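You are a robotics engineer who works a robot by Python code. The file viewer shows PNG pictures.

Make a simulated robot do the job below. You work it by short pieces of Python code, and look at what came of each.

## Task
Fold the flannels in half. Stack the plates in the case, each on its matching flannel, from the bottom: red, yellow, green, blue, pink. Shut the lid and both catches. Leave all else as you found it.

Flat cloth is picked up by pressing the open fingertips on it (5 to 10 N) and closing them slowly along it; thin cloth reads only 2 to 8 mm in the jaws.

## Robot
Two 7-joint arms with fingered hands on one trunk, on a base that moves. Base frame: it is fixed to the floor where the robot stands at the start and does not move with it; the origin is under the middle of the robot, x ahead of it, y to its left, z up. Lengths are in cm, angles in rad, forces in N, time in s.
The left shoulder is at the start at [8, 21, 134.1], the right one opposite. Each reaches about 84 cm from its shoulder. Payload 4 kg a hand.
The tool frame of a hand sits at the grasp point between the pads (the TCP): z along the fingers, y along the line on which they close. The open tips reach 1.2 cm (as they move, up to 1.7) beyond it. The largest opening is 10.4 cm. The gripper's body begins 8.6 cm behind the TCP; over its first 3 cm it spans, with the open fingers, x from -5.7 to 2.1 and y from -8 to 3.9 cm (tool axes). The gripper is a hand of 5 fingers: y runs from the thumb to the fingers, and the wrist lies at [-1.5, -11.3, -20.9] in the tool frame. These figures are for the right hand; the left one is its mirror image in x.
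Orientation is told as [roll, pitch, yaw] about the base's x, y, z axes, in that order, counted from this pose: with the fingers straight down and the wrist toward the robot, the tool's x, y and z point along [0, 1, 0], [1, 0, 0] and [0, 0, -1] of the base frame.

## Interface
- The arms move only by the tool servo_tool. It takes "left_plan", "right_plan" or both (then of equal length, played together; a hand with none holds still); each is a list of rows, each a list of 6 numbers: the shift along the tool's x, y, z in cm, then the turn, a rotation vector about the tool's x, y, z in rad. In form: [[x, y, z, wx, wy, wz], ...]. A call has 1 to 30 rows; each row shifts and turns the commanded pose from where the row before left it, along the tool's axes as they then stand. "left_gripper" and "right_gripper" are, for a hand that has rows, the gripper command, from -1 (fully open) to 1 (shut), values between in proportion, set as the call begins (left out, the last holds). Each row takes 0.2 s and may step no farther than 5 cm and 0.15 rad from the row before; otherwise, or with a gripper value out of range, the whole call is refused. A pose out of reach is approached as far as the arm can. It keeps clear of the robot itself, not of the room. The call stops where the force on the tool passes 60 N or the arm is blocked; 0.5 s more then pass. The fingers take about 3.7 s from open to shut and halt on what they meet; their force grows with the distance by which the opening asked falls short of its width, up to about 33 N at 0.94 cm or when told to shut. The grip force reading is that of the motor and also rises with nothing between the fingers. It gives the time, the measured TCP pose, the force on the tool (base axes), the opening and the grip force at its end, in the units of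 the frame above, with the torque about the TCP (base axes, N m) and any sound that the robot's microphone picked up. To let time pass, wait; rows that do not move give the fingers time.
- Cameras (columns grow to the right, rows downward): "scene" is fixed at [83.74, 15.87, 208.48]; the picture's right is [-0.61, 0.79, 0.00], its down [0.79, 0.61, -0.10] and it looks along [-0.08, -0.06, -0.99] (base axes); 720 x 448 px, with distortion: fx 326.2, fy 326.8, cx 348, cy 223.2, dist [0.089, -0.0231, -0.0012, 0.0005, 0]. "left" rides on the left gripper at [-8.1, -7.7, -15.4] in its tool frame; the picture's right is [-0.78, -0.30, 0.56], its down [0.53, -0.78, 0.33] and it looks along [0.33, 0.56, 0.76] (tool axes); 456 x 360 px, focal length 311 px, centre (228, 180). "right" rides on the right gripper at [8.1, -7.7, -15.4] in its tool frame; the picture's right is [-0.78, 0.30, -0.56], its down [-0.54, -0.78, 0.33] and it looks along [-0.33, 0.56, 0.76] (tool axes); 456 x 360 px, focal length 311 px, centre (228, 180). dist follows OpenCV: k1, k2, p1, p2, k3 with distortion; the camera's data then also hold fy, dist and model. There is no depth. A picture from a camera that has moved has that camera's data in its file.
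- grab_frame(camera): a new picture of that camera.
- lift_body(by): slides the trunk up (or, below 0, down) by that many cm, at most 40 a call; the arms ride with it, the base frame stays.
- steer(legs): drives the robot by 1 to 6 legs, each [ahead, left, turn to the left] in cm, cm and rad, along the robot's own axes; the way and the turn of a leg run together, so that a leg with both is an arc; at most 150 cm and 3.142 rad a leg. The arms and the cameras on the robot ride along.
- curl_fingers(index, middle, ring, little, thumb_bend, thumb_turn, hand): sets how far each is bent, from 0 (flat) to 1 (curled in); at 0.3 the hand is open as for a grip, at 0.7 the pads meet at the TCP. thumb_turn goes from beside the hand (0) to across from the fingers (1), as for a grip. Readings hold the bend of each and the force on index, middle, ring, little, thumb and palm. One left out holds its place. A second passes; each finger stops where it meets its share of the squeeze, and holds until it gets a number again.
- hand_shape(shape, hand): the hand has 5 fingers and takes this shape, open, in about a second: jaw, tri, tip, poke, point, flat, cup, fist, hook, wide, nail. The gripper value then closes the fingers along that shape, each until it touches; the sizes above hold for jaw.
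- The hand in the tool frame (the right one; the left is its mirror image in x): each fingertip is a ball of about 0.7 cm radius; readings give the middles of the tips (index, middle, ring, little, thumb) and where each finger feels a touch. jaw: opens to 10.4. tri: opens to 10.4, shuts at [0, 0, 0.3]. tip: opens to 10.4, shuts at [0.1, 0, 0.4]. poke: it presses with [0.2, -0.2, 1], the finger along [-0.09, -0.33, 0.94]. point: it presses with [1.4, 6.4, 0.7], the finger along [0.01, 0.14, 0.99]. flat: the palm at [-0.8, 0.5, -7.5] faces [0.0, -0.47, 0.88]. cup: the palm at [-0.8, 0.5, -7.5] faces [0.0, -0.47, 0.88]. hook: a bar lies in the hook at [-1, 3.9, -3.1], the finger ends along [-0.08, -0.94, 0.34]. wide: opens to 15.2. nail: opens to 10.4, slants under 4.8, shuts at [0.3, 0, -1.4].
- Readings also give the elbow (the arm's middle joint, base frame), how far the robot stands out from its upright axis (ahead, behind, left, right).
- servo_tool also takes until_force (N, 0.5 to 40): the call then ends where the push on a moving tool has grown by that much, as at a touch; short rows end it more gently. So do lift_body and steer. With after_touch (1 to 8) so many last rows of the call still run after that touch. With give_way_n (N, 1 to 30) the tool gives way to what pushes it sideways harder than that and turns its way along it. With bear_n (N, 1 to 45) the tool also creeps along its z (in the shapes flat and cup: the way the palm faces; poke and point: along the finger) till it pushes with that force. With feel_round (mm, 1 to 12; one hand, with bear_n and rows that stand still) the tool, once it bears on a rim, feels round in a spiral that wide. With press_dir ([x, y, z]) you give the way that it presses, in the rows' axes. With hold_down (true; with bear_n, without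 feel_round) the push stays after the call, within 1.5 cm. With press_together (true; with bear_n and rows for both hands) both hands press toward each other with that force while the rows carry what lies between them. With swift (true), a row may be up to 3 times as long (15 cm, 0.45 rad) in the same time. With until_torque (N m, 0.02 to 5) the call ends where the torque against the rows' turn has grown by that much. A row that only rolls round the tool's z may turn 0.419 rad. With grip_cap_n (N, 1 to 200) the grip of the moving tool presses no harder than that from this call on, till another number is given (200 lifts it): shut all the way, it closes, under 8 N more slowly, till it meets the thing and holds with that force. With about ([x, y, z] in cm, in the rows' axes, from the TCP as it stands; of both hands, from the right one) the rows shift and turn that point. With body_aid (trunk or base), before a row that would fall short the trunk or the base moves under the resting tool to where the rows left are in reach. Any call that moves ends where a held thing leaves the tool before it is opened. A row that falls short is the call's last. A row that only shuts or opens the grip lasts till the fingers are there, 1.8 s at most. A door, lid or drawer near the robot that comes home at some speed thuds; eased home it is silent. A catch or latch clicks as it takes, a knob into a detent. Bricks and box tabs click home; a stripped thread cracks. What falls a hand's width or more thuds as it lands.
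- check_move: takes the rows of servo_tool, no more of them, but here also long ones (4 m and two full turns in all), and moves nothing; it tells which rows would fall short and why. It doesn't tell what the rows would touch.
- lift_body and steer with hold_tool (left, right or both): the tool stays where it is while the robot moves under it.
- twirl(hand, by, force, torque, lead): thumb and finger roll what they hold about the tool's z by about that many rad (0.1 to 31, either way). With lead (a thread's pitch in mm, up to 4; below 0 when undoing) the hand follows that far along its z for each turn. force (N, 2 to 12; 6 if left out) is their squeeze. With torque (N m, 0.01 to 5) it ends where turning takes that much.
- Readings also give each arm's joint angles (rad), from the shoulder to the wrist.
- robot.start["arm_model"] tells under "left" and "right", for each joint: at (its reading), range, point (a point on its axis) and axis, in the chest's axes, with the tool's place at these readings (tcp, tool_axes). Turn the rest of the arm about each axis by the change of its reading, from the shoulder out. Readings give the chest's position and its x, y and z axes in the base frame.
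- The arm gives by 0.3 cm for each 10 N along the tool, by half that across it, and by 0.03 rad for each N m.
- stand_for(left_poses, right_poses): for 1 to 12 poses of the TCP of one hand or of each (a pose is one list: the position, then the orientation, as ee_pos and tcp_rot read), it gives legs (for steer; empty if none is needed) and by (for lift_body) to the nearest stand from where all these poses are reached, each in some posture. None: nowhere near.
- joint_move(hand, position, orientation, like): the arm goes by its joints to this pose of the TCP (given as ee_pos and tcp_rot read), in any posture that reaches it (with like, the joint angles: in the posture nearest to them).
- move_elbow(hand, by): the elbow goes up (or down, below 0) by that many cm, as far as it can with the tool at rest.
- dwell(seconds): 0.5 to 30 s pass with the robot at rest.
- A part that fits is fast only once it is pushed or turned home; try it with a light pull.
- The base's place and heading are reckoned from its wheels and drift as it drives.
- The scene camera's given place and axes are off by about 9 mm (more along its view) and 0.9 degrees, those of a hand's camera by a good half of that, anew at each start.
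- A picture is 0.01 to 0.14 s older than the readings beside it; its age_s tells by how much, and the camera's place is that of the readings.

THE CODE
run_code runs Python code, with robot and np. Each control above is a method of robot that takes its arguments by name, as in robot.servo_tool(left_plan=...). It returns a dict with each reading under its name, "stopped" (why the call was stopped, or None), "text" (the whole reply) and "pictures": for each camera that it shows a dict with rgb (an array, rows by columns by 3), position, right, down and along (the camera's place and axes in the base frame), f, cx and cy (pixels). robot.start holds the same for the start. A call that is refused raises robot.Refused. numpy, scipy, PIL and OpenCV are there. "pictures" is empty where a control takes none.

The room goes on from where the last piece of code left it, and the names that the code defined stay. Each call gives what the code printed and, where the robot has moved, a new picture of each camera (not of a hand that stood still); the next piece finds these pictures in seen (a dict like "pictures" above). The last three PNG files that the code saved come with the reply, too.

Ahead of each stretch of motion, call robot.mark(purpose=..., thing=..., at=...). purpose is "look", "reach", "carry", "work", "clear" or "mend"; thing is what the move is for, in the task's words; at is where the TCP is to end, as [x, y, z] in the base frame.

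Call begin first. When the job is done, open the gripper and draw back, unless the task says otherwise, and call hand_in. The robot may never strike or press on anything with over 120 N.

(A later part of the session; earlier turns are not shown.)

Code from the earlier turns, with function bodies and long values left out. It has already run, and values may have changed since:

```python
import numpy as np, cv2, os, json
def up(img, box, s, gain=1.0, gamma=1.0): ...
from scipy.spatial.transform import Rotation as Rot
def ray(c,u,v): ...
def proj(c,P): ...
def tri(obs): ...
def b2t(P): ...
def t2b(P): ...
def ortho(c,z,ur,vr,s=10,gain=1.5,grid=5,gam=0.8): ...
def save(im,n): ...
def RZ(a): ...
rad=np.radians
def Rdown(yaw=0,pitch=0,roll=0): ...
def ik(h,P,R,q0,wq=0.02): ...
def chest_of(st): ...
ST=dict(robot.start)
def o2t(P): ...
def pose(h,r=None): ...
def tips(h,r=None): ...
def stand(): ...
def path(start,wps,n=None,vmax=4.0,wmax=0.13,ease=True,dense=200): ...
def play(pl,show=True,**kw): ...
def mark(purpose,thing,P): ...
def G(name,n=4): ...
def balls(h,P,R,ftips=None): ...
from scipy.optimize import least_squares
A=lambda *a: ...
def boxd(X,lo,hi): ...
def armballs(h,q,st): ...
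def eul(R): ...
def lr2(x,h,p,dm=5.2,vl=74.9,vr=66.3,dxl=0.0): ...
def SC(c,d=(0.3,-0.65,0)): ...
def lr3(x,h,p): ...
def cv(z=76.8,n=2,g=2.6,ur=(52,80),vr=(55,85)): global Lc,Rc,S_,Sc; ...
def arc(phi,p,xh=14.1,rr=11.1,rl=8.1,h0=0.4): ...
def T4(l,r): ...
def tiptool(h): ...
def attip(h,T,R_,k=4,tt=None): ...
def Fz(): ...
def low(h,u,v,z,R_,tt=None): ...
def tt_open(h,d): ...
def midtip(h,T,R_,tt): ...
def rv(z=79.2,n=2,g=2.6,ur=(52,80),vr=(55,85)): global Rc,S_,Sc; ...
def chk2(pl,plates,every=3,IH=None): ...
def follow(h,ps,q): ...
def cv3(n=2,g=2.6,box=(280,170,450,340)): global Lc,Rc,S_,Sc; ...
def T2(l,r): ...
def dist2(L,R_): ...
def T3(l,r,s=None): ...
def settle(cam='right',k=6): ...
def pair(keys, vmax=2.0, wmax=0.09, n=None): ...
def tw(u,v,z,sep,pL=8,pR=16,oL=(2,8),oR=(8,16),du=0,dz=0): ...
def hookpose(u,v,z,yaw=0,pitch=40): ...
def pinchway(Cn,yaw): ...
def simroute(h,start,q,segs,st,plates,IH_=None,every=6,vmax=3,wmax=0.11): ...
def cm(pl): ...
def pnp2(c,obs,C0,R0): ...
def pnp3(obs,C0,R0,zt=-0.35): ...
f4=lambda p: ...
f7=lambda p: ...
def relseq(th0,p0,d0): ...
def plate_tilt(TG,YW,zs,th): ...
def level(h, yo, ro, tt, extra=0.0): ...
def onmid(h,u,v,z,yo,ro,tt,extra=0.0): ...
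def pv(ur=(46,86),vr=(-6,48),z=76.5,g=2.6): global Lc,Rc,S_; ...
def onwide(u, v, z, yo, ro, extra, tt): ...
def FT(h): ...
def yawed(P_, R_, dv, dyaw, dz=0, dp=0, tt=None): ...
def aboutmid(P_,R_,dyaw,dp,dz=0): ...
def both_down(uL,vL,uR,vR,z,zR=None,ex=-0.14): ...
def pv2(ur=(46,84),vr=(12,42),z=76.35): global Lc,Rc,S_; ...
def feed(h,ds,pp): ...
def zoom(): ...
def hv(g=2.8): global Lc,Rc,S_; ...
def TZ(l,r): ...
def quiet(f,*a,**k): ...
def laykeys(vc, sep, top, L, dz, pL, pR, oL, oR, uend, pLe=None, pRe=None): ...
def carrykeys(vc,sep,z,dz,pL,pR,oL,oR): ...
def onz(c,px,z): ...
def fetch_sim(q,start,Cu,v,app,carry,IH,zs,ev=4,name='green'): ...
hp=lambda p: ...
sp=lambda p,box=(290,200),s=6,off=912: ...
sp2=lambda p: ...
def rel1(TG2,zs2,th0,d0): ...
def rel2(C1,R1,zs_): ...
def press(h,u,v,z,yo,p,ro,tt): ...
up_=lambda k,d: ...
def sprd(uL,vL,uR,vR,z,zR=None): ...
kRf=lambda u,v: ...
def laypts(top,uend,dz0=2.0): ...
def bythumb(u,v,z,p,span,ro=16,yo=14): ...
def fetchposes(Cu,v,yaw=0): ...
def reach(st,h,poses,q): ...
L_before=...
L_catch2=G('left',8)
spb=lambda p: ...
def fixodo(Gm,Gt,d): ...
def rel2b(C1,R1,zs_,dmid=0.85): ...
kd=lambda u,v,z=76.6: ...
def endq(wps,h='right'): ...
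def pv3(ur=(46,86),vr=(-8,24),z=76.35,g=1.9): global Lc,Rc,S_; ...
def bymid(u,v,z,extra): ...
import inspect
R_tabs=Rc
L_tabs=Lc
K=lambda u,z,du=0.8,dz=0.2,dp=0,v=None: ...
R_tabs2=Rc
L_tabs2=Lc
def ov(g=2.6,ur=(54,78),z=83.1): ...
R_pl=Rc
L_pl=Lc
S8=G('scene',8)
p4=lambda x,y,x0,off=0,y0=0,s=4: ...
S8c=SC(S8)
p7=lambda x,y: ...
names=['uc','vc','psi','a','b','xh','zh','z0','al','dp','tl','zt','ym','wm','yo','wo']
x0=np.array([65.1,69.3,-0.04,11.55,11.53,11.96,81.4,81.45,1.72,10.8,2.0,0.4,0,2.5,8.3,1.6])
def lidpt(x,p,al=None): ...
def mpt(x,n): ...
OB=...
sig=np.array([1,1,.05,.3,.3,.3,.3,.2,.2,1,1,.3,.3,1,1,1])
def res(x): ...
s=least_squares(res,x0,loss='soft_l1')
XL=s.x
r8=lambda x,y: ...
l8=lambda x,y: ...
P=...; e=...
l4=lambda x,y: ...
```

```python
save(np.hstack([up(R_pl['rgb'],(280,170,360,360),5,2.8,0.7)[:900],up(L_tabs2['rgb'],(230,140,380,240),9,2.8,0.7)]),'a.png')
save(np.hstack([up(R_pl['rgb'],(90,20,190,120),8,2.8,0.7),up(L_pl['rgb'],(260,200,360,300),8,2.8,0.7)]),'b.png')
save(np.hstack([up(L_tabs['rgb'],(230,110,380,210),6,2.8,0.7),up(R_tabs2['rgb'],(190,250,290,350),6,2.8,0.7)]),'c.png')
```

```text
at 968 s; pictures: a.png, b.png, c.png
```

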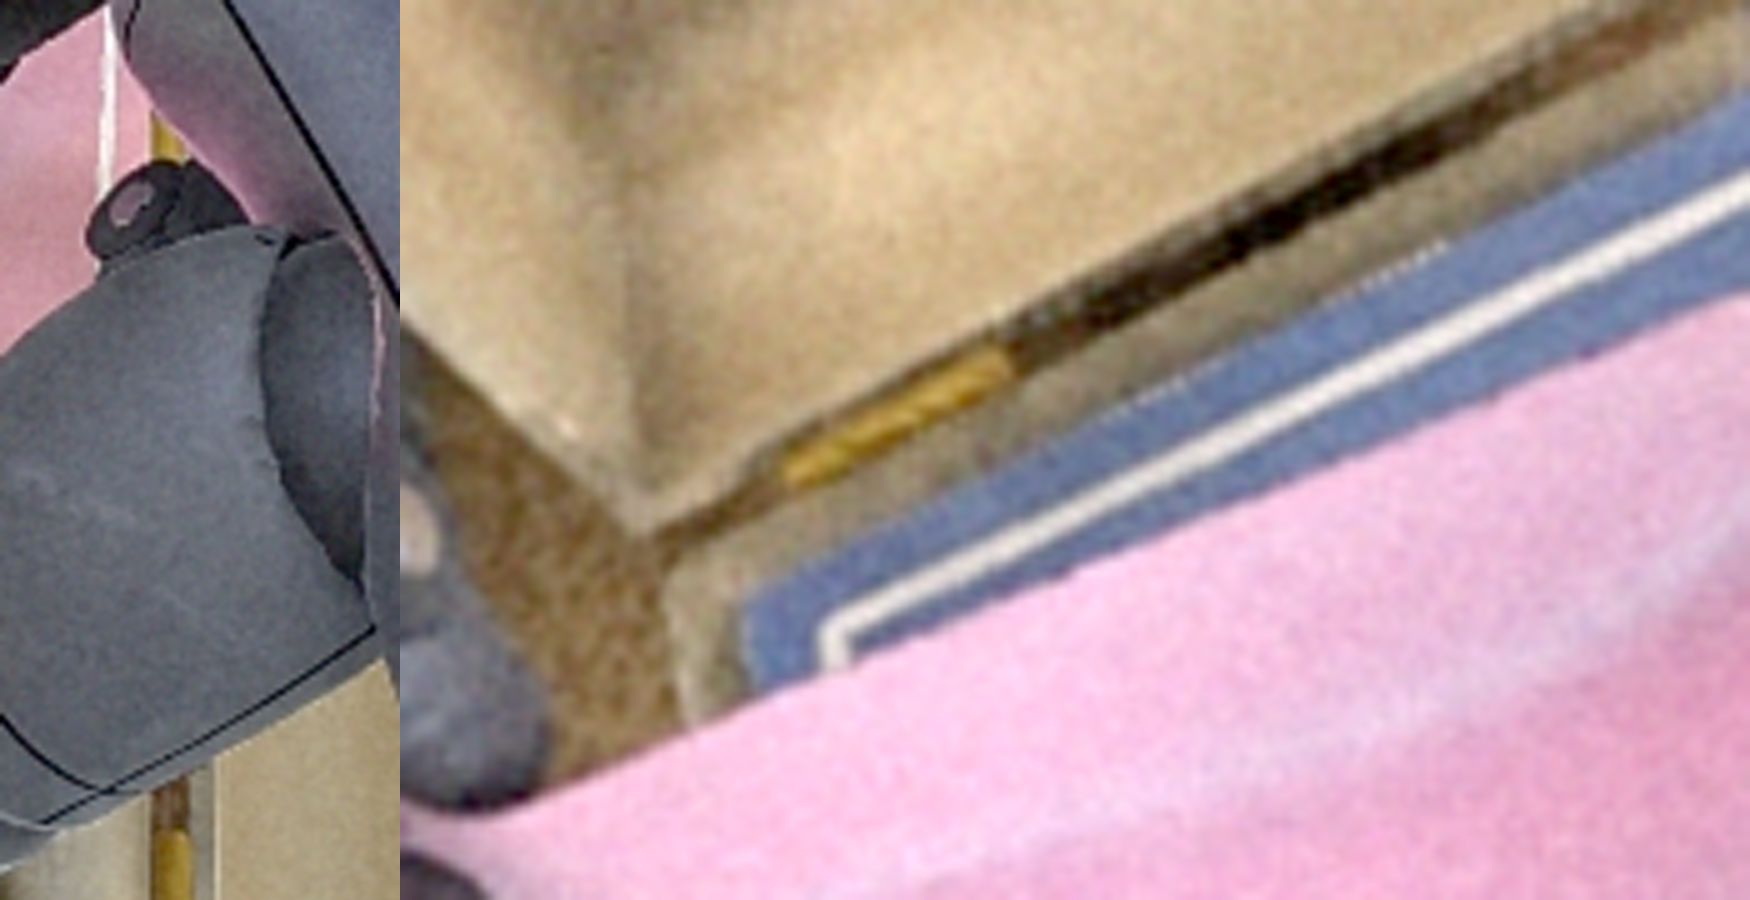

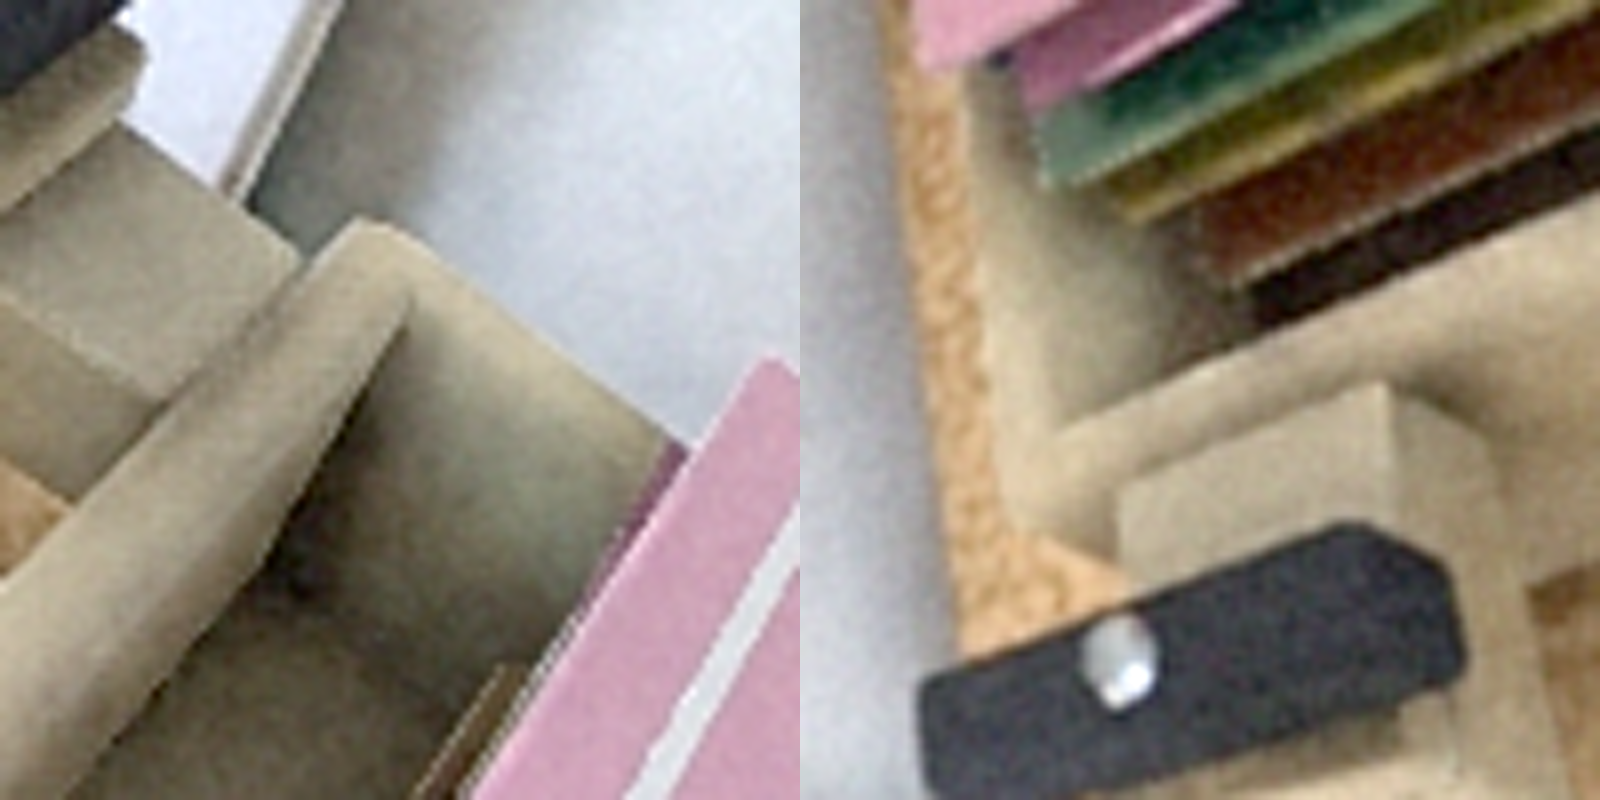

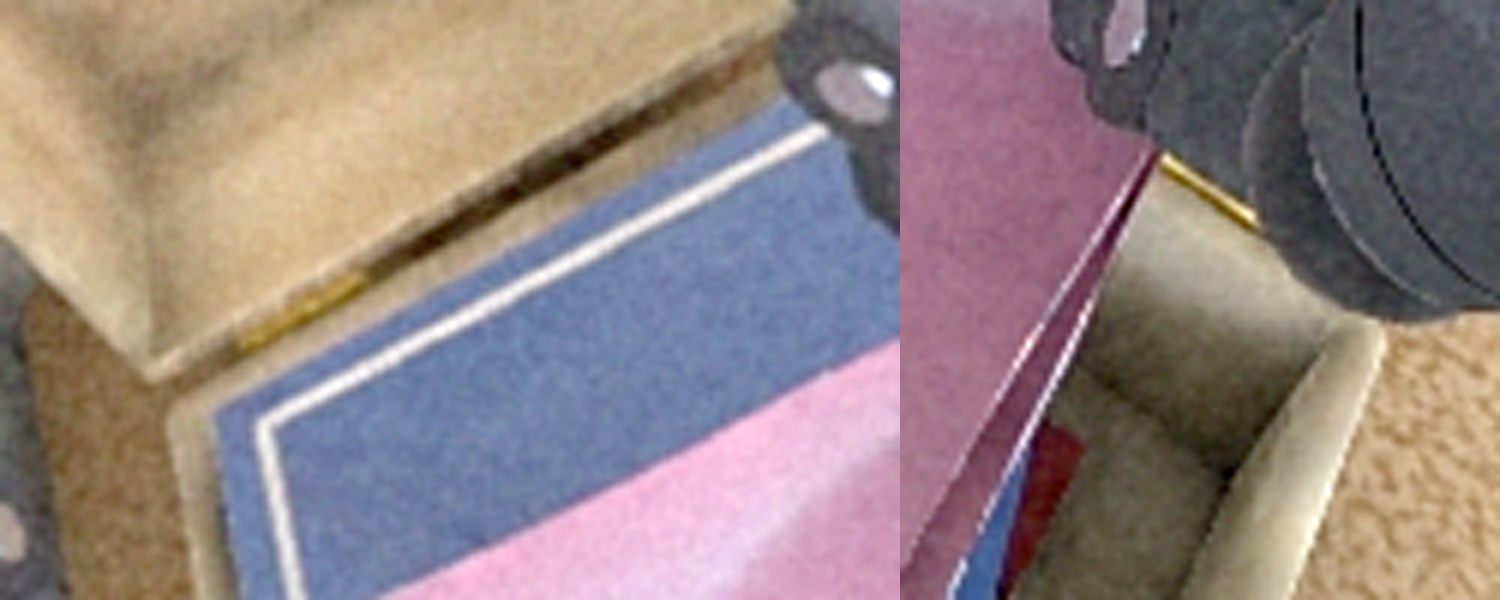

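```python
HO=[(R_pl,p4(168,140,280,0,170,5)),(R_pl,p4(173,865,280,0,170,5)),(L_tabs2,p4(800,468,230,400,140,9)),(L_tabs2,p4(1000,365,230,400,140,9)),(L_tabs,p4(245,342,230,0,110,6)),(L_tabs,p4(360,283,230,0,110,6)),(R_tabs2,p4(1210,188,190,900,250,6))]
def rs(y):
    P0=A(y[0],68,y[1]); d=RZ(y[2])@A(0,1,0); e=[]
    for c,U in HO:
        r_=b2t(ray(c,*U)); o=b2t(np.array(c['position'])); n=np.cross(r_,d); n/=np.linalg.norm(n); e.append((P0-o)@n)
    return np.array(e+[(y[2]+0.055)*5])
s=least_squares(rs,[77,81.6,-0.05]); print(s.x.round(2),np.degrees(s.x[2]),s.fun.round(2)); HG=s.x.copy()
P,e=tri([(R_pl,*p4(412,292,90,0,20,8)),(L_pl,*p4(1052,432,260,800,200,8))]); print('inner FL',b2t(P).round(2),e)
P,e=tri([(R_pl,*p4(360,220,90,0,20,8)),(L_pl,*p4(1012,520,260,800,200,8))]); print('outer FL',b2t(P).round(2),e)
ax=RZ(HG[2])@A(0,1,0); H0=A(HG[0],68,HG[1])
for n in ('FL','FR','m1','m2','l1','l2','r1','r2','TFL','TFR','BL'):
    q=mpt(XL,n); print(n,q.round(2),[ (H0+Rot.from_rotvec(-ax*rad(a)).apply(q-H0)).round(2).tolist() for a in (96.8,)])
```

```text
[76.01 82.69 -0.06] -3.434750215914284 [-0.08 -0.12 -0.02 -0.01  0.01  0.11  0.12 -0.02]
inner FL [55.09 79.89 81.68] [array([-0.5,  0.2]), array([-0.5, -0.3])]
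outer FL [54.24 80.63 81.64] [array([ 0.2, -0.1]), array([0.2, 0.1])]
FL [ 80.43  79.4  105.01] [[54.14, 80.98, 83.75]]
FR [ 79.17  56.51 105.01] [[52.75, 58.09, 83.86]]
m1 [ 80.    70.79 106.97] [[51.67, 72.49, 83.6]]
m2 [ 79.7   65.34 106.97] [[51.34, 67.04, 83.63]]
l1 [ 80.38  77.66 106.97] [[52.09, 79.36, 83.57]]
l2 [ 80.19  74.25 106.97] [[51.88, 75.95, 83.58]]
r1 [ 79.49  61.65 106.97] [[51.12, 63.36, 83.64]]
r2 [ 79.3   58.25 106.97] [[50.91, 59.95, 83.66]]
TFL [ 91.07  78.82 103.75] [[54.14, 81.03, 94.48]]
TFR [ 89.8   55.92 103.75] [[52.75, 58.15, 94.59]]
BL [77.72 79.55 82.11] [[77.16, 79.59, 83.77]]
at 968 s; pictures: none, as the robot has not moved
```

```python
PSI=-3.3; H0=A(76.95,68.05,81.7); ex=RZ(rad(PSI))@A(1,0,0); ey=RZ(rad(PSI))@A(0,1,0); ez=A(0,0,1)
def lidax(al):
    a=rad(al); return -ex*np.cos(a)+ez*np.sin(a), ex*np.sin(a)+ez*np.cos(a)   # radial, outer normal
m=(mpt(XL,'m1')+mpt(XL,'m2'))/2; er,en=lidax(96.8); print('tab tip r,n,y',(m-H0)@er,(m-H0)@en,(m-H0)@ey)
def tabpose(al,r=24.75,n=0.15,off=None,y=0.1,swing=0):
    off=np.interp(al,[0,30,96.8],[-12,-5,14]) if off is None else off
    er,en=lidax(al); R_=Rdown(PSI,90-al+off)@Rot.from_rotvec([0,rad(swing),0]).as_matrix()
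    return (H0+er*r+en*n+ey*y-R_@A(0,0,0.37),R_)
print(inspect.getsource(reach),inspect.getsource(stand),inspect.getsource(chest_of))
print(b2t(A(0,0,0)) , o2t(A(0,0,0)), [l for l in robot.check_move(left_plan=[[0]*6])['text'].split('\n') if l.startswith(('stands','trunk','robot x','chest'))])
als=np.r_[np.arange(96.8,0,-6.05),0]
for du,dz in ((0,0),(0,10),(-8,0),(-15,0),(-15,-6),(-20,0),(-20,-8)):
    st=stand()+A(du,du*np.tan(rad(8)),0).tolist().__add__([dz])[:4] if False else np.array(stand(),float)+np.array([du,du*np.tan(rad(8)),0,dz])
    c,C=chest_of(st); q=np.array(ST['left_joint angles']); out=[]
    ps=path(pose('left'),[up_(tabpose(96.8),(-14,0,4)),up_(tabpose(96.8),(0,0,4)),tabpose(96.8)],None,vmax=2)
    for P_,R_ in ps: q,e=ik('left',C.T@(P_-c),C.T@R_,q)
    for a in als:
        P_,R_=tabpose(a); q2,e=ik('left',C.T@(P_-c),C.T@R_,q); out.append(np.r_[a,q2,e,np.abs(q2-q).max()]); q=q2
    out=np.array(out); print(du,dz,'maxerr %.2f maxdq %.2f'%(out[:,8].max(),out[:,9].max())); print(np.round(out[::4,:8],1))
```

```text
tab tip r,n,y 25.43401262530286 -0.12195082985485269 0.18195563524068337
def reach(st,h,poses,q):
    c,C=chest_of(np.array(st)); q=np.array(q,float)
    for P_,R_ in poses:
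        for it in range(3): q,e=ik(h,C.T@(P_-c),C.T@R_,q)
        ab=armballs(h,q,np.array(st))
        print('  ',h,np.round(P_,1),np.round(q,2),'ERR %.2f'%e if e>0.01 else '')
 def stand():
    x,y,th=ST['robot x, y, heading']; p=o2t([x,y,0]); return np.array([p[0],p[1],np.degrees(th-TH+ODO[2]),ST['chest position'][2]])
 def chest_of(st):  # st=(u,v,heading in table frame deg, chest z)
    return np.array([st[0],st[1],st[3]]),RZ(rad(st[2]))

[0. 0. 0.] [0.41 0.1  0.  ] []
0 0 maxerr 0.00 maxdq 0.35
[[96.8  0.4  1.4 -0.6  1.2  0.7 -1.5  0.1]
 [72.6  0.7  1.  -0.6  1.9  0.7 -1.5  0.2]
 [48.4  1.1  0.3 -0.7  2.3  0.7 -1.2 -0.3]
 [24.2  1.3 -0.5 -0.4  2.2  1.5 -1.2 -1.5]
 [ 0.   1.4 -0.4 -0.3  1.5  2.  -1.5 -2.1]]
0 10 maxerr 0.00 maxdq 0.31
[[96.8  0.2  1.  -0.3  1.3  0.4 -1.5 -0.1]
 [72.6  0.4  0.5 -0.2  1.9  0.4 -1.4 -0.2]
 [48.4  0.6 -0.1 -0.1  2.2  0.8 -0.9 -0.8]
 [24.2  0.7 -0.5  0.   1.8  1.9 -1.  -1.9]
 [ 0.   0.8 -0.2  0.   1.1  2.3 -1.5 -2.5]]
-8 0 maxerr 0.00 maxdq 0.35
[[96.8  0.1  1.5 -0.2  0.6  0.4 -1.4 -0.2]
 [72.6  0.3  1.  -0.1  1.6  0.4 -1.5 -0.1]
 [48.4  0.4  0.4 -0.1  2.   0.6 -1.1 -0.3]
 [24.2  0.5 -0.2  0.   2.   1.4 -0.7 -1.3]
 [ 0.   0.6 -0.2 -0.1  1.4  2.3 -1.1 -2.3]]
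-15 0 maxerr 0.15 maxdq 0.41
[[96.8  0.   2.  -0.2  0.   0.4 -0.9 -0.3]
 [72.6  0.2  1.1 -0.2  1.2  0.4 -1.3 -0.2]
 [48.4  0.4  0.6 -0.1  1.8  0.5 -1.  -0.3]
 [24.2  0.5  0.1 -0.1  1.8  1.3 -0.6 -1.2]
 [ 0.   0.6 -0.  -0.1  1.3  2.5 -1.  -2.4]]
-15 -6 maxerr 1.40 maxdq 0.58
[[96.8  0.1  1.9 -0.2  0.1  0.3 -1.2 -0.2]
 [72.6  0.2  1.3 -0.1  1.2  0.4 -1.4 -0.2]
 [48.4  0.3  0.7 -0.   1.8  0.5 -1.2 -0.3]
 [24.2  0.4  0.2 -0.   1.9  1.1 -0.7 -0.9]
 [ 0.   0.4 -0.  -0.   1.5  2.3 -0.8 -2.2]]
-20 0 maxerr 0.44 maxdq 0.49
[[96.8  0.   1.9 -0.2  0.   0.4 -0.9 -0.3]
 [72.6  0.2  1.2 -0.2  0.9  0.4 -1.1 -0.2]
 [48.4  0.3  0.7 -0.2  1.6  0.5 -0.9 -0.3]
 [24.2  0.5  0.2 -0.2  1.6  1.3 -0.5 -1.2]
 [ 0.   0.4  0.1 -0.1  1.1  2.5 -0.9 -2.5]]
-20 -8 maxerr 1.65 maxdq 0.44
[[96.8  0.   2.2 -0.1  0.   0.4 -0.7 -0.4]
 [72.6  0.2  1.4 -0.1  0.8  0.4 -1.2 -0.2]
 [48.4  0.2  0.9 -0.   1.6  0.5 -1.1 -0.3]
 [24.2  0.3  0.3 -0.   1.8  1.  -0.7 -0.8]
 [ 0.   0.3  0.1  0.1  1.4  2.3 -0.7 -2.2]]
at 968 s; pictures: scene
```

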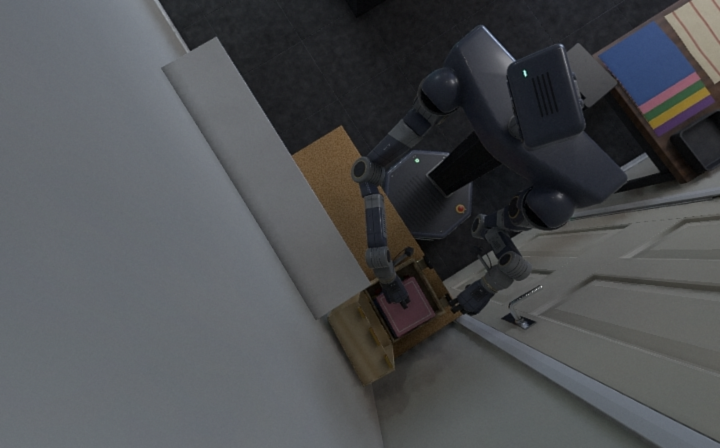

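```python
PR,RR=pose('right')
Rk=[(PR+A(0,0,2.2),RR),(PR+A(0,-0.6,5),Rdown(86,17)),(A(64.5,57,93.5),Rdown(78,40)),(A(63,46,92),Rdown(45,42)),(A(61,40,89),Rdown(25,38))]
pr=path(pose('right'),Rk,None,vmax=2.4,wmax=0.12)
k0=tabpose(96.8,n=0.1); print(k0[0],eul(k0[1]))
Lk=[(A(55,74.5,97.5),Rdown(3,20,6)),(A(66,71,107),Rdown(-1,17,2)),(k0[0]+A(-4.5,0.3,5.2),Rdown(PSI,12)),(k0[0]+A(-0.2,0,4.0),k0[1])]
pll=path(pose('left'),Lk,None,vmax=2.6)
d=6; n=max(len(pr),len(pll)+d); pl={'left':([pose('left')]*d+pll+[pll[-1]]*n)[:n],'right':(pr+[pr[-1]]*n)[:n]}
print(n,len(pr),len(pll),cm(pl)[0]); w=chk2(pl,{},2); print(w)
# the arc afterwards
c,C=chest_of(stand()); q=np.array(ST['left_joint angles'])
for P_,R_ in pll+[k0]: q,e=ik('left',C.T@(P_-c),C.T@R_,q)
B={'lever':((27,81.5,102.5),(41,89,105.5)),'arch':((45.5,86.5,0),(51.5,89,220)),'side':((-100,88.9,0),(200,200,300)),'table':((47.8,-3.9,72),(90.6,86.9,76.1)),'wall':((91.4,-200,0),(200,200,300)),'shelf':((72.4,-34,109.05),(91.6,54.2,111)),'k1':((49,58.5,76),(53.5,64.5,84.5)),'k2':((49.5,74.7,76),(54,81,84.5))}
for a in als:
    P_,R_=tabpose(a); q,e=ik('left',C.T@(P_-c),C.T@R_,q); ab=armballs('left',q,stand()); hb=balls('left',P_,R_)+ab; X=np.array([b[0] for b in hb]); rr=np.array([b[1] for b in hb])
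    print('%.0f'%a,P_.round(1),q.round(1),[(nm,round(float((boxd(X,*b)-rr).min()),1)) for nm,b in B.items() if (boxd(X,*b)-rr).min()<8],'elbow',ab[0][0].round(0),ab[len(ab)//2][0].round(0))
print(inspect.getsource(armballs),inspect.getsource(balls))
```

```text
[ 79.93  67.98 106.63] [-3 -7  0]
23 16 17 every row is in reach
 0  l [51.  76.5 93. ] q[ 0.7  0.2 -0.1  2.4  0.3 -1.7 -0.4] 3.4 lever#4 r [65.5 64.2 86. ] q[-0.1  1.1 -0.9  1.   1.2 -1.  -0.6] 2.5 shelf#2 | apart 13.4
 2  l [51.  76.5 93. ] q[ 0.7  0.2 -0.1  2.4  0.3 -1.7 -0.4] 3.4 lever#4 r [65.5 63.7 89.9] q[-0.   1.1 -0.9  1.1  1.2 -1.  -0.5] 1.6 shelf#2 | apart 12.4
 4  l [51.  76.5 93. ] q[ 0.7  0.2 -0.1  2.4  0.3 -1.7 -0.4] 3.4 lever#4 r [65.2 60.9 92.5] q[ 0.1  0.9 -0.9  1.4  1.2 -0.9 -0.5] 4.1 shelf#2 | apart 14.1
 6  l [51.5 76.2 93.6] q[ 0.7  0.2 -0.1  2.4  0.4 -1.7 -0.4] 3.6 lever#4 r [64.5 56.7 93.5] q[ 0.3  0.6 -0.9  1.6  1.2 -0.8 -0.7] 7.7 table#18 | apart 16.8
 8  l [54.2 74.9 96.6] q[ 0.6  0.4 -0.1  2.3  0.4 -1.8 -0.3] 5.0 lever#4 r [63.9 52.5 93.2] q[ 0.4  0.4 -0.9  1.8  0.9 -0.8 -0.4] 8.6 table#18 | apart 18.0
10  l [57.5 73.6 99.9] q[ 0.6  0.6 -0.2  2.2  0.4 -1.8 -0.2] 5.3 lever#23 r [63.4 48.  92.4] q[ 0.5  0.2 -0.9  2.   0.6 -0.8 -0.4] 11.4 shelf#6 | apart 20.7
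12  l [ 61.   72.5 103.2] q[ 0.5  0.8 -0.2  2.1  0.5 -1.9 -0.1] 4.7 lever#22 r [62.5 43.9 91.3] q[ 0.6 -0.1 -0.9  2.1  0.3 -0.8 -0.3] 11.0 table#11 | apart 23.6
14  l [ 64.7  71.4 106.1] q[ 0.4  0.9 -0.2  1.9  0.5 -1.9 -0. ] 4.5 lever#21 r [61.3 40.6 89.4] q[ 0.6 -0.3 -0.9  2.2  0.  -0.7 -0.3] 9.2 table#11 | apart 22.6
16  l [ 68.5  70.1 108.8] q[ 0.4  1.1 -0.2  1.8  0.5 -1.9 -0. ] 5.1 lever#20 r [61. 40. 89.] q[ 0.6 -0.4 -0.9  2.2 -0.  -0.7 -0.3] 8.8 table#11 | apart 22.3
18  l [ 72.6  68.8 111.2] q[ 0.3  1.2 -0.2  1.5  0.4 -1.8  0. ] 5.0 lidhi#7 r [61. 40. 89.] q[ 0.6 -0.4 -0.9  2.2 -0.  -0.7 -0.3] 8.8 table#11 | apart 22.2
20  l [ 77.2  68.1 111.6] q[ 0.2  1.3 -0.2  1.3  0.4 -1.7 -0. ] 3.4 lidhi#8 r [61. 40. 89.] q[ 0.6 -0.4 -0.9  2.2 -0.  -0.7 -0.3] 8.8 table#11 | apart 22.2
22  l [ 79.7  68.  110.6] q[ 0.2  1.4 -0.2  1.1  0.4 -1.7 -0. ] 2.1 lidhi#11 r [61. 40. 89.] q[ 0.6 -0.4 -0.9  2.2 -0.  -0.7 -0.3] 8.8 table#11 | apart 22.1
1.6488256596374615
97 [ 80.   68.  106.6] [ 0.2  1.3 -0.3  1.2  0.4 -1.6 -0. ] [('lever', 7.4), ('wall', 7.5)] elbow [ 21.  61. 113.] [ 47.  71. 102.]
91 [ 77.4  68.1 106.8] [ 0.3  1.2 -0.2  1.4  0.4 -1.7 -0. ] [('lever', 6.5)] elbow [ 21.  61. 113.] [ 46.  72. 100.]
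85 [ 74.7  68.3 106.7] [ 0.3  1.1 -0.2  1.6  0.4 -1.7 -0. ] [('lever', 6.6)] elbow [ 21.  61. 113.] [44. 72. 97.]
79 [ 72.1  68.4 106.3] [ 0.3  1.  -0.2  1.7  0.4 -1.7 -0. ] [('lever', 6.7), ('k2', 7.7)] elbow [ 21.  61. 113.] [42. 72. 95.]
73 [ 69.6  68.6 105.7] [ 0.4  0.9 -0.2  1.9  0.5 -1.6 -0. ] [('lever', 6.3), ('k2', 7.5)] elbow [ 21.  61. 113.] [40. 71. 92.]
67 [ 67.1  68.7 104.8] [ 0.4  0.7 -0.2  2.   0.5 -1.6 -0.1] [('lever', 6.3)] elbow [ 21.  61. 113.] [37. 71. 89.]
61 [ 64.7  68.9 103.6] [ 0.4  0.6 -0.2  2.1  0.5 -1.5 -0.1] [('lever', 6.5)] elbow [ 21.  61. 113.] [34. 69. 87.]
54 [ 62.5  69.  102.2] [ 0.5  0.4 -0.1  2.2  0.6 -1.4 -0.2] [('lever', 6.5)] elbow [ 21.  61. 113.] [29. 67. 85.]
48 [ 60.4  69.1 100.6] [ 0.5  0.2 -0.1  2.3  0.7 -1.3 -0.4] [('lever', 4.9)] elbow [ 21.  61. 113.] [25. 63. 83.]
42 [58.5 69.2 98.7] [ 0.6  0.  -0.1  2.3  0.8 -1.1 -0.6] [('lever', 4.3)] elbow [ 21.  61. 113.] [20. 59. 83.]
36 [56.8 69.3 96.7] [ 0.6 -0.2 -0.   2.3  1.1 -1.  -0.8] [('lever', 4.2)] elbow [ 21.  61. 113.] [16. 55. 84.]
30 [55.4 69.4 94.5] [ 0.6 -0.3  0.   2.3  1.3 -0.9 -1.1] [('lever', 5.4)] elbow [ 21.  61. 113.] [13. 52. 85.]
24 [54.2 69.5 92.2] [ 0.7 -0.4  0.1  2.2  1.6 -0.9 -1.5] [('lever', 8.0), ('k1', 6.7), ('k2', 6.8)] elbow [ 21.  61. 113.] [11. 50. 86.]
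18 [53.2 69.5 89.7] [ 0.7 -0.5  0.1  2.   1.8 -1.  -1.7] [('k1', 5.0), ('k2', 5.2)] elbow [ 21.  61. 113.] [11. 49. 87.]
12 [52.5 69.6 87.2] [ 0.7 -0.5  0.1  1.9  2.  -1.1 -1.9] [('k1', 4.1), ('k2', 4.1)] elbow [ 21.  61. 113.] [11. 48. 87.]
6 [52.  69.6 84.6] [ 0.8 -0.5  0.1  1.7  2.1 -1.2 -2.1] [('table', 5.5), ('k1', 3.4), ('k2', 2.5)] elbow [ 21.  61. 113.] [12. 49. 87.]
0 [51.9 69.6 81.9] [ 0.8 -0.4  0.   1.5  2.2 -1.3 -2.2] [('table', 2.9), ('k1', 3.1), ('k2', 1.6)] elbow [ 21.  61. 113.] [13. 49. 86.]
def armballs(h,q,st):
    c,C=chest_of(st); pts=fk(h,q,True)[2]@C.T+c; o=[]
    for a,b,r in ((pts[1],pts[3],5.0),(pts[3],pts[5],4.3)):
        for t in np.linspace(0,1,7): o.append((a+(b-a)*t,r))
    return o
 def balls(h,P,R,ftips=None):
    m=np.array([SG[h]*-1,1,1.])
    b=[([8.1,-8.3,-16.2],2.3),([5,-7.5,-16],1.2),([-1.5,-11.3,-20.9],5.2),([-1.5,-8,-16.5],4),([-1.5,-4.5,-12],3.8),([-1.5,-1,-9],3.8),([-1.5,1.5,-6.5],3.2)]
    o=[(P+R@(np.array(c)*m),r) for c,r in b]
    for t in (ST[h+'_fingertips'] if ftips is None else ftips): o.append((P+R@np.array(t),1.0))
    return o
at 968 s; pictures: scene
```

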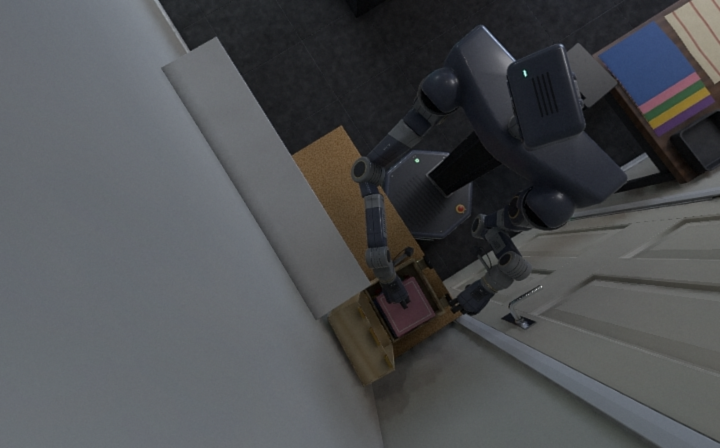

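```python
ps=Lk+[tabpose(a) for a in als]
print(cm({'left':ps})[:4])
for du in (0,-5,-8,-10):
    st=np.array(stand(),float)+np.array([du,du*np.tan(rad(8)),0,0]); c,C=chest_of(st); q=np.array(ST['left_joint angles'])
    for P_,R_ in path((pose('left')[0]+A(du,du*.14,0),pose('left')[1]),Lk+[k0],None,vmax=2): q,e=ik('left',C.T@(P_-c),C.T@R_,q)
    print(du)
    for i,a in enumerate(als):
        P_,R_=tabpose(a); q,e=ik('left',C.T@(P_-c),C.T@R_,q); ab=armballs('left',q,st)
        if i in(0,8,10,12,14,16): print('  %.0f'%a,q.round(1),'elbow in chest axes',(C.T@(ab[7][0]-c)).round(0),'wrist',(C.T@(ab[-1][0]-c)).round(0))
print([ (k,ST[k]) for k in ST if 'stands' in k or 'trunk' in k])
```

```text
['every row is in reach', 'left fingertips at the last pose, as now bent (base frame): [[72.8, 45.8, 83.7], [73.6, 47.5, 83.6], [68.5, 51.5, 82.4], [68.3, 52.8, 82.5], [72.5, 47.0, 80.1]]']
0
  97 [ 0.2  1.3 -0.3  1.2  0.4 -1.6 -0. ] elbow in chest axes [ 35.  28. -10.] wrist [54. 24. 13.]
  48 [ 0.5  0.2 -0.1  2.3  0.7 -1.3 -0.4] elbow in chest axes [ 11.  24. -30.] wrist [26. 30. -4.]
  36 [ 0.6 -0.2 -0.   2.3  1.1 -1.  -0.8] elbow in chest axes [  2.  17. -29.] wrist [ 22.  31. -12.]
  24 [ 0.7 -0.4  0.1  2.2  1.6 -0.9 -1.5] elbow in chest axes [ -4.  12. -26.] wrist [ 18.  32. -20.]
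  12 [ 0.7 -0.5  0.1  1.9  2.  -1.1 -1.9] elbow in chest axes [ -4.  10. -26.] wrist [ 17.  32. -29.]
  0 [ 0.8 -0.4  0.   1.5  2.2 -1.3 -2.2] elbow in chest axes [ -2.  11. -27.] wrist [ 17.  32. -38.]
-5
  97 [ 0.2  1.4 -0.2  0.9  0.4 -1.5 -0.1] elbow in chest axes [36. 27. -7.] wrist [59. 24. 13.]
  48 [ 0.5  0.3 -0.1  2.1  0.6 -1.2 -0.3] elbow in chest axes [ 15.  25. -29.] wrist [31. 30. -4.]
  36 [ 0.5 -0.  -0.1  2.2  0.9 -0.9 -0.7] elbow in chest axes [  5.  20. -30.] wrist [ 27.  31. -12.]
  24 [ 0.6 -0.3 -0.   2.1  1.5 -0.8 -1.4] elbow in chest axes [ -1.  16. -28.] wrist [ 23.  32. -20.]
  12 [ 0.6 -0.4 -0.   1.8  2.  -0.9 -1.9] elbow in chest axes [ -2.  14. -28.] wrist [ 22.  32. -29.]
  0 [ 0.7 -0.3 -0.1  1.5  2.3 -1.2 -2.3] elbow in chest axes [ -0.  14. -28.] wrist [ 22.  32. -38.]
-8
  97 [ 0.1  1.5 -0.2  0.6  0.4 -1.4 -0.1] elbow in chest axes [37. 26. -4.] wrist [62. 24. 13.]
  48 [ 0.4  0.4 -0.1  2.   0.6 -1.1 -0.3] elbow in chest axes [ 17.  26. -28.] wrist [34. 30. -4.]
  36 [ 0.5  0.1 -0.1  2.1  0.9 -0.9 -0.7] elbow in chest axes [  8.  21. -30.] wrist [ 30.  31. -12.]
  24 [ 0.6 -0.2 -0.   2.   1.4 -0.7 -1.3] elbow in chest axes [  2.  18. -29.] wrist [ 27.  32. -20.]
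  12 [ 0.6 -0.3 -0.   1.8  2.  -0.8 -1.9] elbow in chest axes [ -0.  16. -28.] wrist [ 25.  32. -29.]
  0 [ 0.7 -0.2 -0.1  1.4  2.3 -1.1 -2.3] elbow in chest axes [  1.  16. -29.] wrist [ 25.  32. -38.]
-10
  97 [ 0.1  1.6 -0.2  0.4  0.4 -1.3 -0.2] elbow in chest axes [37. 25. -2.] wrist [64. 24. 13.]
  48 [ 0.4  0.5 -0.1  2.   0.6 -1.1 -0.3] elbow in chest axes [ 18.  26. -28.] wrist [36. 30. -4.]
  36 [ 0.5  0.1 -0.1  2.   0.8 -0.8 -0.6] elbow in chest axes [  9.  22. -30.] wrist [ 32.  31. -12.]
  24 [ 0.5 -0.1 -0.1  1.9  1.4 -0.7 -1.3] elbow in chest axes [  3.  19. -30.] wrist [ 29.  32. -20.]
  12 [ 0.6 -0.2 -0.1  1.7  2.  -0.8 -1.9] elbow in chest axes [  1.  17. -29.] wrist [ 27.  32. -29.]
  0 [ 0.6 -0.2 -0.1  1.4  2.4 -1.1 -2.3] elbow in chest axes [  2.  17. -29.] wrist [ 27.  32. -38.]
[('trunk travel left (down, up)', [-50.4, 33.6]), ('stands out', [58.0, 27.0, 37.0, 28.0])]
at 968 s; pictures: scene
```

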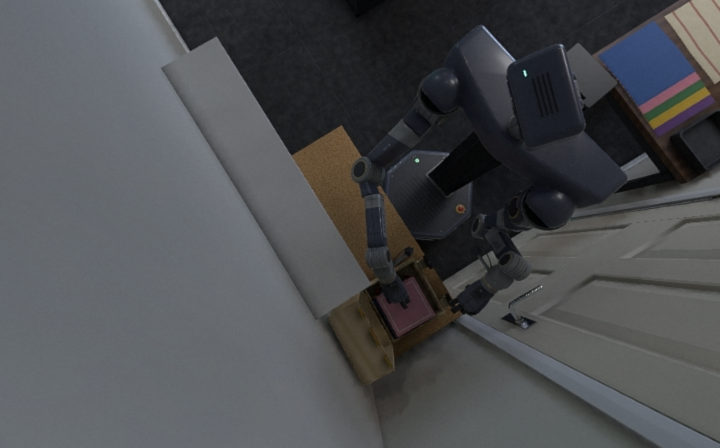

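```python
Rk=[(PR+A(0,-0.1,2.2),Rdown(86.7,15)),(PR+A(0,-1.0,4.7),Rdown(86,23)),(A(64.5,57,92.5),Rdown(76,41)),(A(63,47,92),Rdown(48,42)),(A(61.5,42,90),Rdown(35,40))]
pr=path(pose('right'),Rk,None,vmax=2.2,wmax=0.12)
d=6; n=max(len(pr),len(pll)+d); pl={'left':([pose('left')]*d+pll+[pll[-1]]*n)[:n],'right':(pr+[pr[-1]]*n)[:n]}
ok=cm(pl)[0]; w=quiet(chk2,pl,{},2); print(n,ok,w)
if ok.startswith('every') and w>1.8:
    mark('clear','pink plate',Rk[-1][0])
    r=play({h:pl[h][:5] for h in pl},show=False); print(r['stopped'])
    if not r['stopped']:
        mark('reach','lid',k0[0])
        r=play({h:pl[h][5:] for h in pl},left_gripper=0.35,right_gripper=0.5,grip_cap_n=200)
        Lc=G('left',3); Rc=G('right',3); S_=G('scene',4); print(tips('left')[[0,1,4]])
        def dr(c,s,box,X,g=2.4):
            im=up(c['rgb'],box,s,g,0.75).copy()
            for q in (proj(c,t2b(np.array(X)))-box[:2]+.5)*s-.5: cv2.circle(im,(int(q[0]),int(q[1])),3,(255,0,0),1)
            return im
        X=[mpt(XL,n) for n in('FL','FR','l1','l2','m1','m2','r1','r2')]
        save(np.hstack([dr(Lc,2,(0,0,456,360),X),dr(SC(S_),6,(320,270,440,390),X)]),'a.png')
```

```text
23 every row is in reach 2.066879185619007
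None
t 974.5 stopped None stand [ 16.65  38.53   8.04 112.86]
  | left joints allow a turn about the tool's z of: [1.222, -1.92]
  | right joints allow a turn about the tool's z of: [0.175, -5.411]
  | stops so far: 2, the hardest at 64 N
  left tcp [ 79.71  68.08 110.73] F [-0.77 -2.29  0.8 ] gap 3.48 ff [0.1, 0.0, 0.0, 0.1, 0.1, 0.1] el [ 48.88  71.57 105.3 ] q [ 0.23  1.38 -0.26  1.16  0.45 -1.71 -0.02]
  right tcp [61.42 42.   90.03] F [ 2.11  0.33 -0.5 ] gap 2.7 ff [0.1, 0.0, 0.1, 0.0, 0.1, 0.0] el [18.35 21.52 84.4 ] q [ 0.54 -0.28 -0.78  2.22  0.29 -0.74 -0.47]
[[ 82.12  67.02 110.64]
 [ 82.18  68.83 110.64]
 [ 77.34  68.18 110.03]]
at 974 s; pictures: scene, right, left, a.png
```

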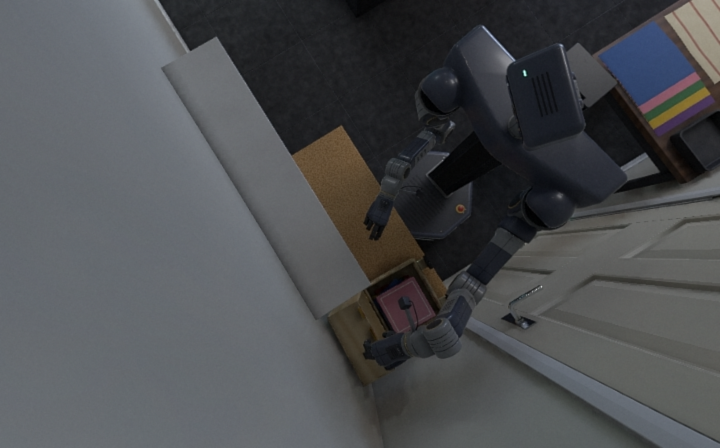

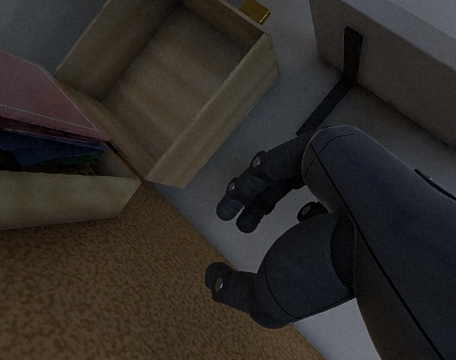

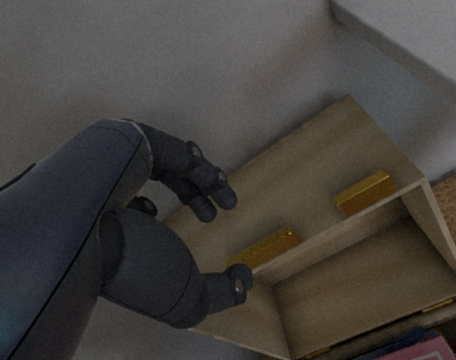

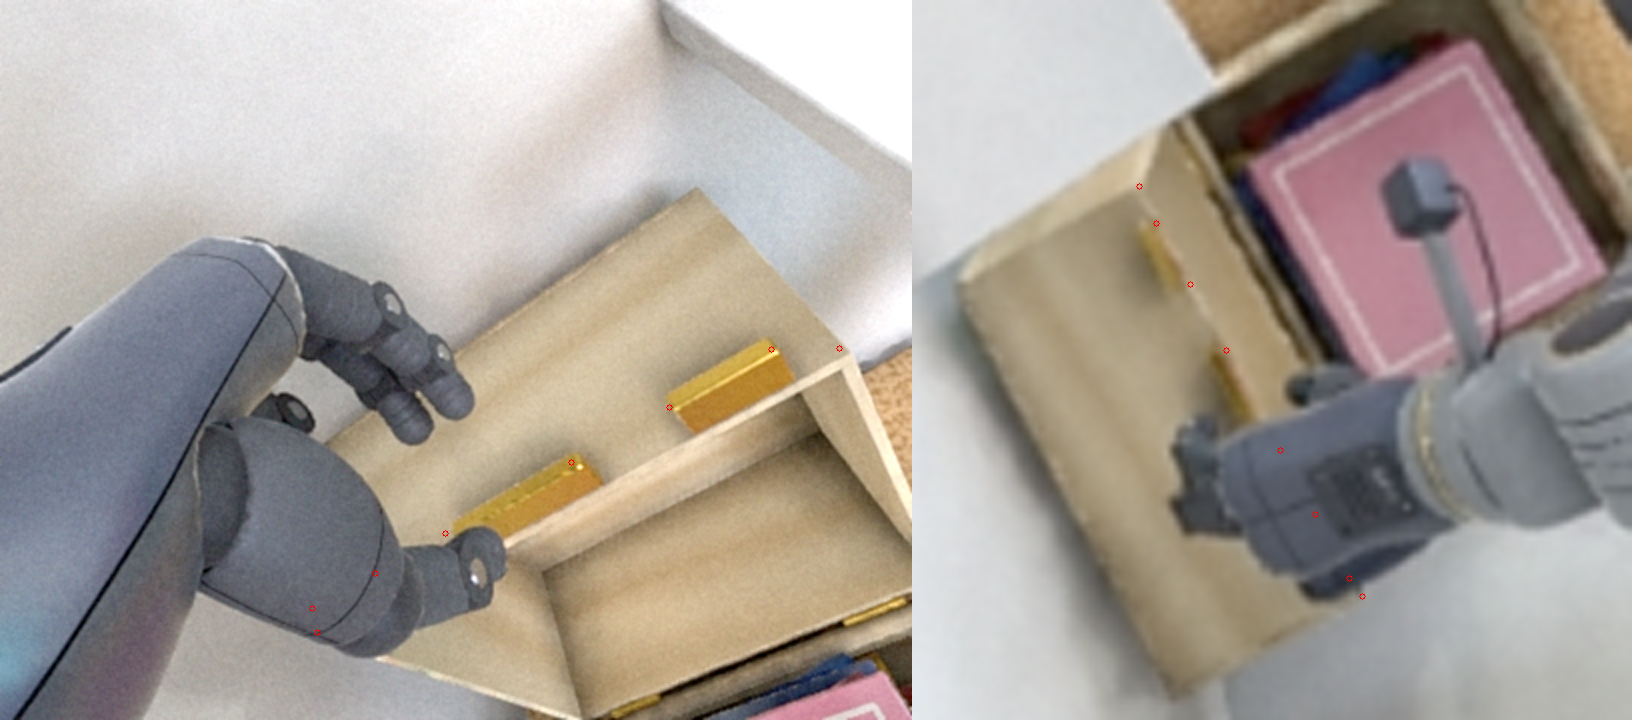

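```python
L_hov=Lc; R_side=Rc
save(np.hstack([up(Rc['rgb'],(90,130,200,210),9,3.0,0.7),up(Lc['rgb'],(210,160,440,340),4,2.6,0.7)]),'b.png')
HO2=HO+[(L_hov,hp((636,707))),(L_hov,hp((875,612)))]
def rs(y):
    P0=A(y[0],68,y[1]); d=RZ(y[2])@A(0,1,0); e=[]
    for c,U in HO2:
        r_=b2t(ray(c,*U)); o=b2t(np.array(c['position'])); n=np.cross(r_,d); n/=np.linalg.norm(n); e.append((P0-o)@n)
    return np.array(e+[(y[2]+0.055)*5])
s=least_squares(rs,[77,81.6,-0.05]); print(s.x.round(2),np.degrees(s.x[2]),s.fun.round(2))
for n,o in (('m2',[(L_hov,hp((583,467))),(R_tabs2,p4(600,245,170)),(R_tabs,p4(577,315,170))]),('r2',[(L_hov,hp((777,349))),(R_tabs2,p4(882,370,170)),(R_tabs,p4(805,433,170))]),('FR',[(L_hov,hp((848,349))),(R_tabs2,p4(901,487,170)),(R_tabs,p4(816,530,170))])):
    P,e=tri([(c,*U) for c,U in o]); P=b2t(P); print(n,P.round(2),e,'r,n,y',np.round([(P-H0)@er,(P-H0)@en,(P-H0)@ey],2))
```

```text
[76.28 82.44 -0.06] -3.214784905967324 [-0.11 -0.11 -0.    0.02 -0.01  0.1   0.12  0.01 -0.02 -0.01]
m2 [ 79.42  65.23 106.82] [array([-1.9,  1. ]), array([0.3, 0.5]), array([0.7, 0.5])] r,n,y [25.25 -0.36 -2.67]
r2 [ 79.18  58.24 107.08] [array([-2.,  1.]), array([0.5, 0.5]), array([0.6, 0.1])] r,n,y [25.54 -0.23 -9.66]
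FR [ 78.99  56.47 105.07] [array([-1.9,  0.9]), array([0.3, 0.5]), array([0.7, 0. ])] r,n,y [ 23.53  -0.08 -11.45]
at 974 s; pictures: b.png
```

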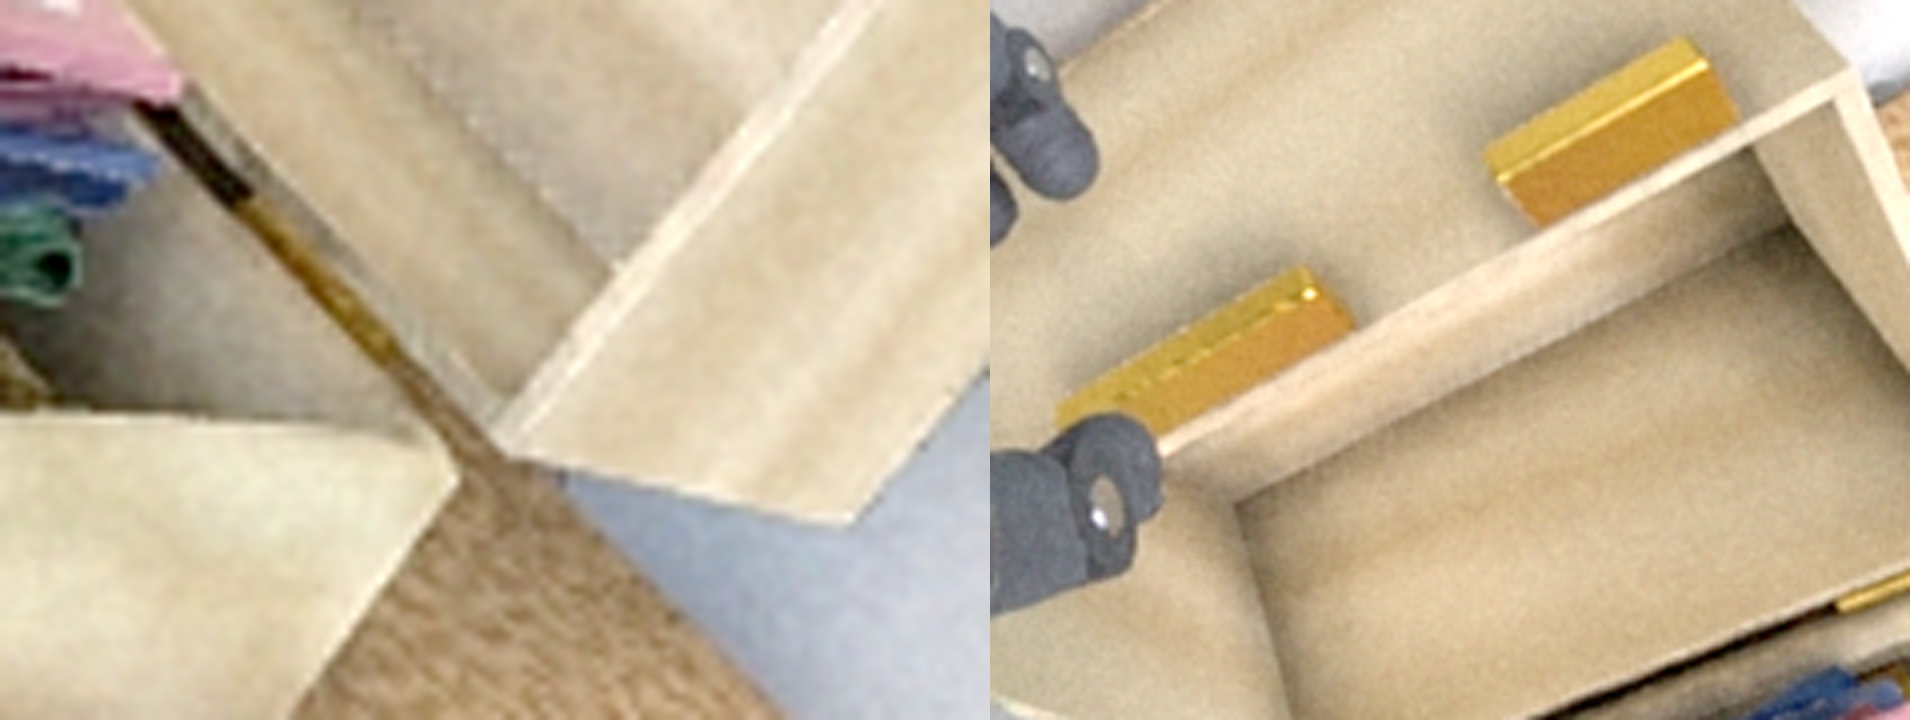

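```python
HO2=HO+[(L_hov,hp((636,707))),(L_hov,hp((875,612))),(R_side,p4(255,215,90,0,130,9)),(R_side,p4(385,350,90,0,130,9))]
s=least_squares(rs,[77,81.6,-0.05]); print(s.x.round(2),np.degrees(s.x[2]),s.fun.round(2))
for c,U in HO2[::2]: print(b2t(np.array(c['position'])).round(1),end=' ')
H0=A(s.x[0],68.05,s.x[1]); PSI=-3.25; ex=RZ(rad(PSI))@A(1,0,0); ey=RZ(rad(PSI))@A(0,1,0)
FRp=A(79.05,56.48,105.05); d=FRp-H0; AL0=np.degrees(np.arctan2(d[2],-d@ex)); print('\nopen angle',AL0,'lid length',np.hypot(d[2],d@ex))
er,en=lidax(AL0)
for P in (A(79.55,65.25,106.9),A(80.0,70.79,106.97)): print(np.round([(P-H0)@er,(P-H0)@en,(P-H0)@ey],2))
```

```text
[76.38 82.26 -0.06] -3.5440566973168894 [-0.15 -0.21 -0.02 -0.01 -0.04  0.06  0.02  0.12  0.    0.15  0.11 -0.03]
[56.4 53.8 99.2] [ 52.7  66.3 109.1] [ 46.6  66.2 110.7] [ 46.8  63.3 107.2] [ 69.4  60.3 125.3] [43.2 39.7 97. ] 
open angle 98.30396191131429 lid length 23.031079020935046
[24.86 -0.27 -2.62]
[24.95 -0.14  2.94]
at 974 s; pictures: none, as the robot has not moved
```

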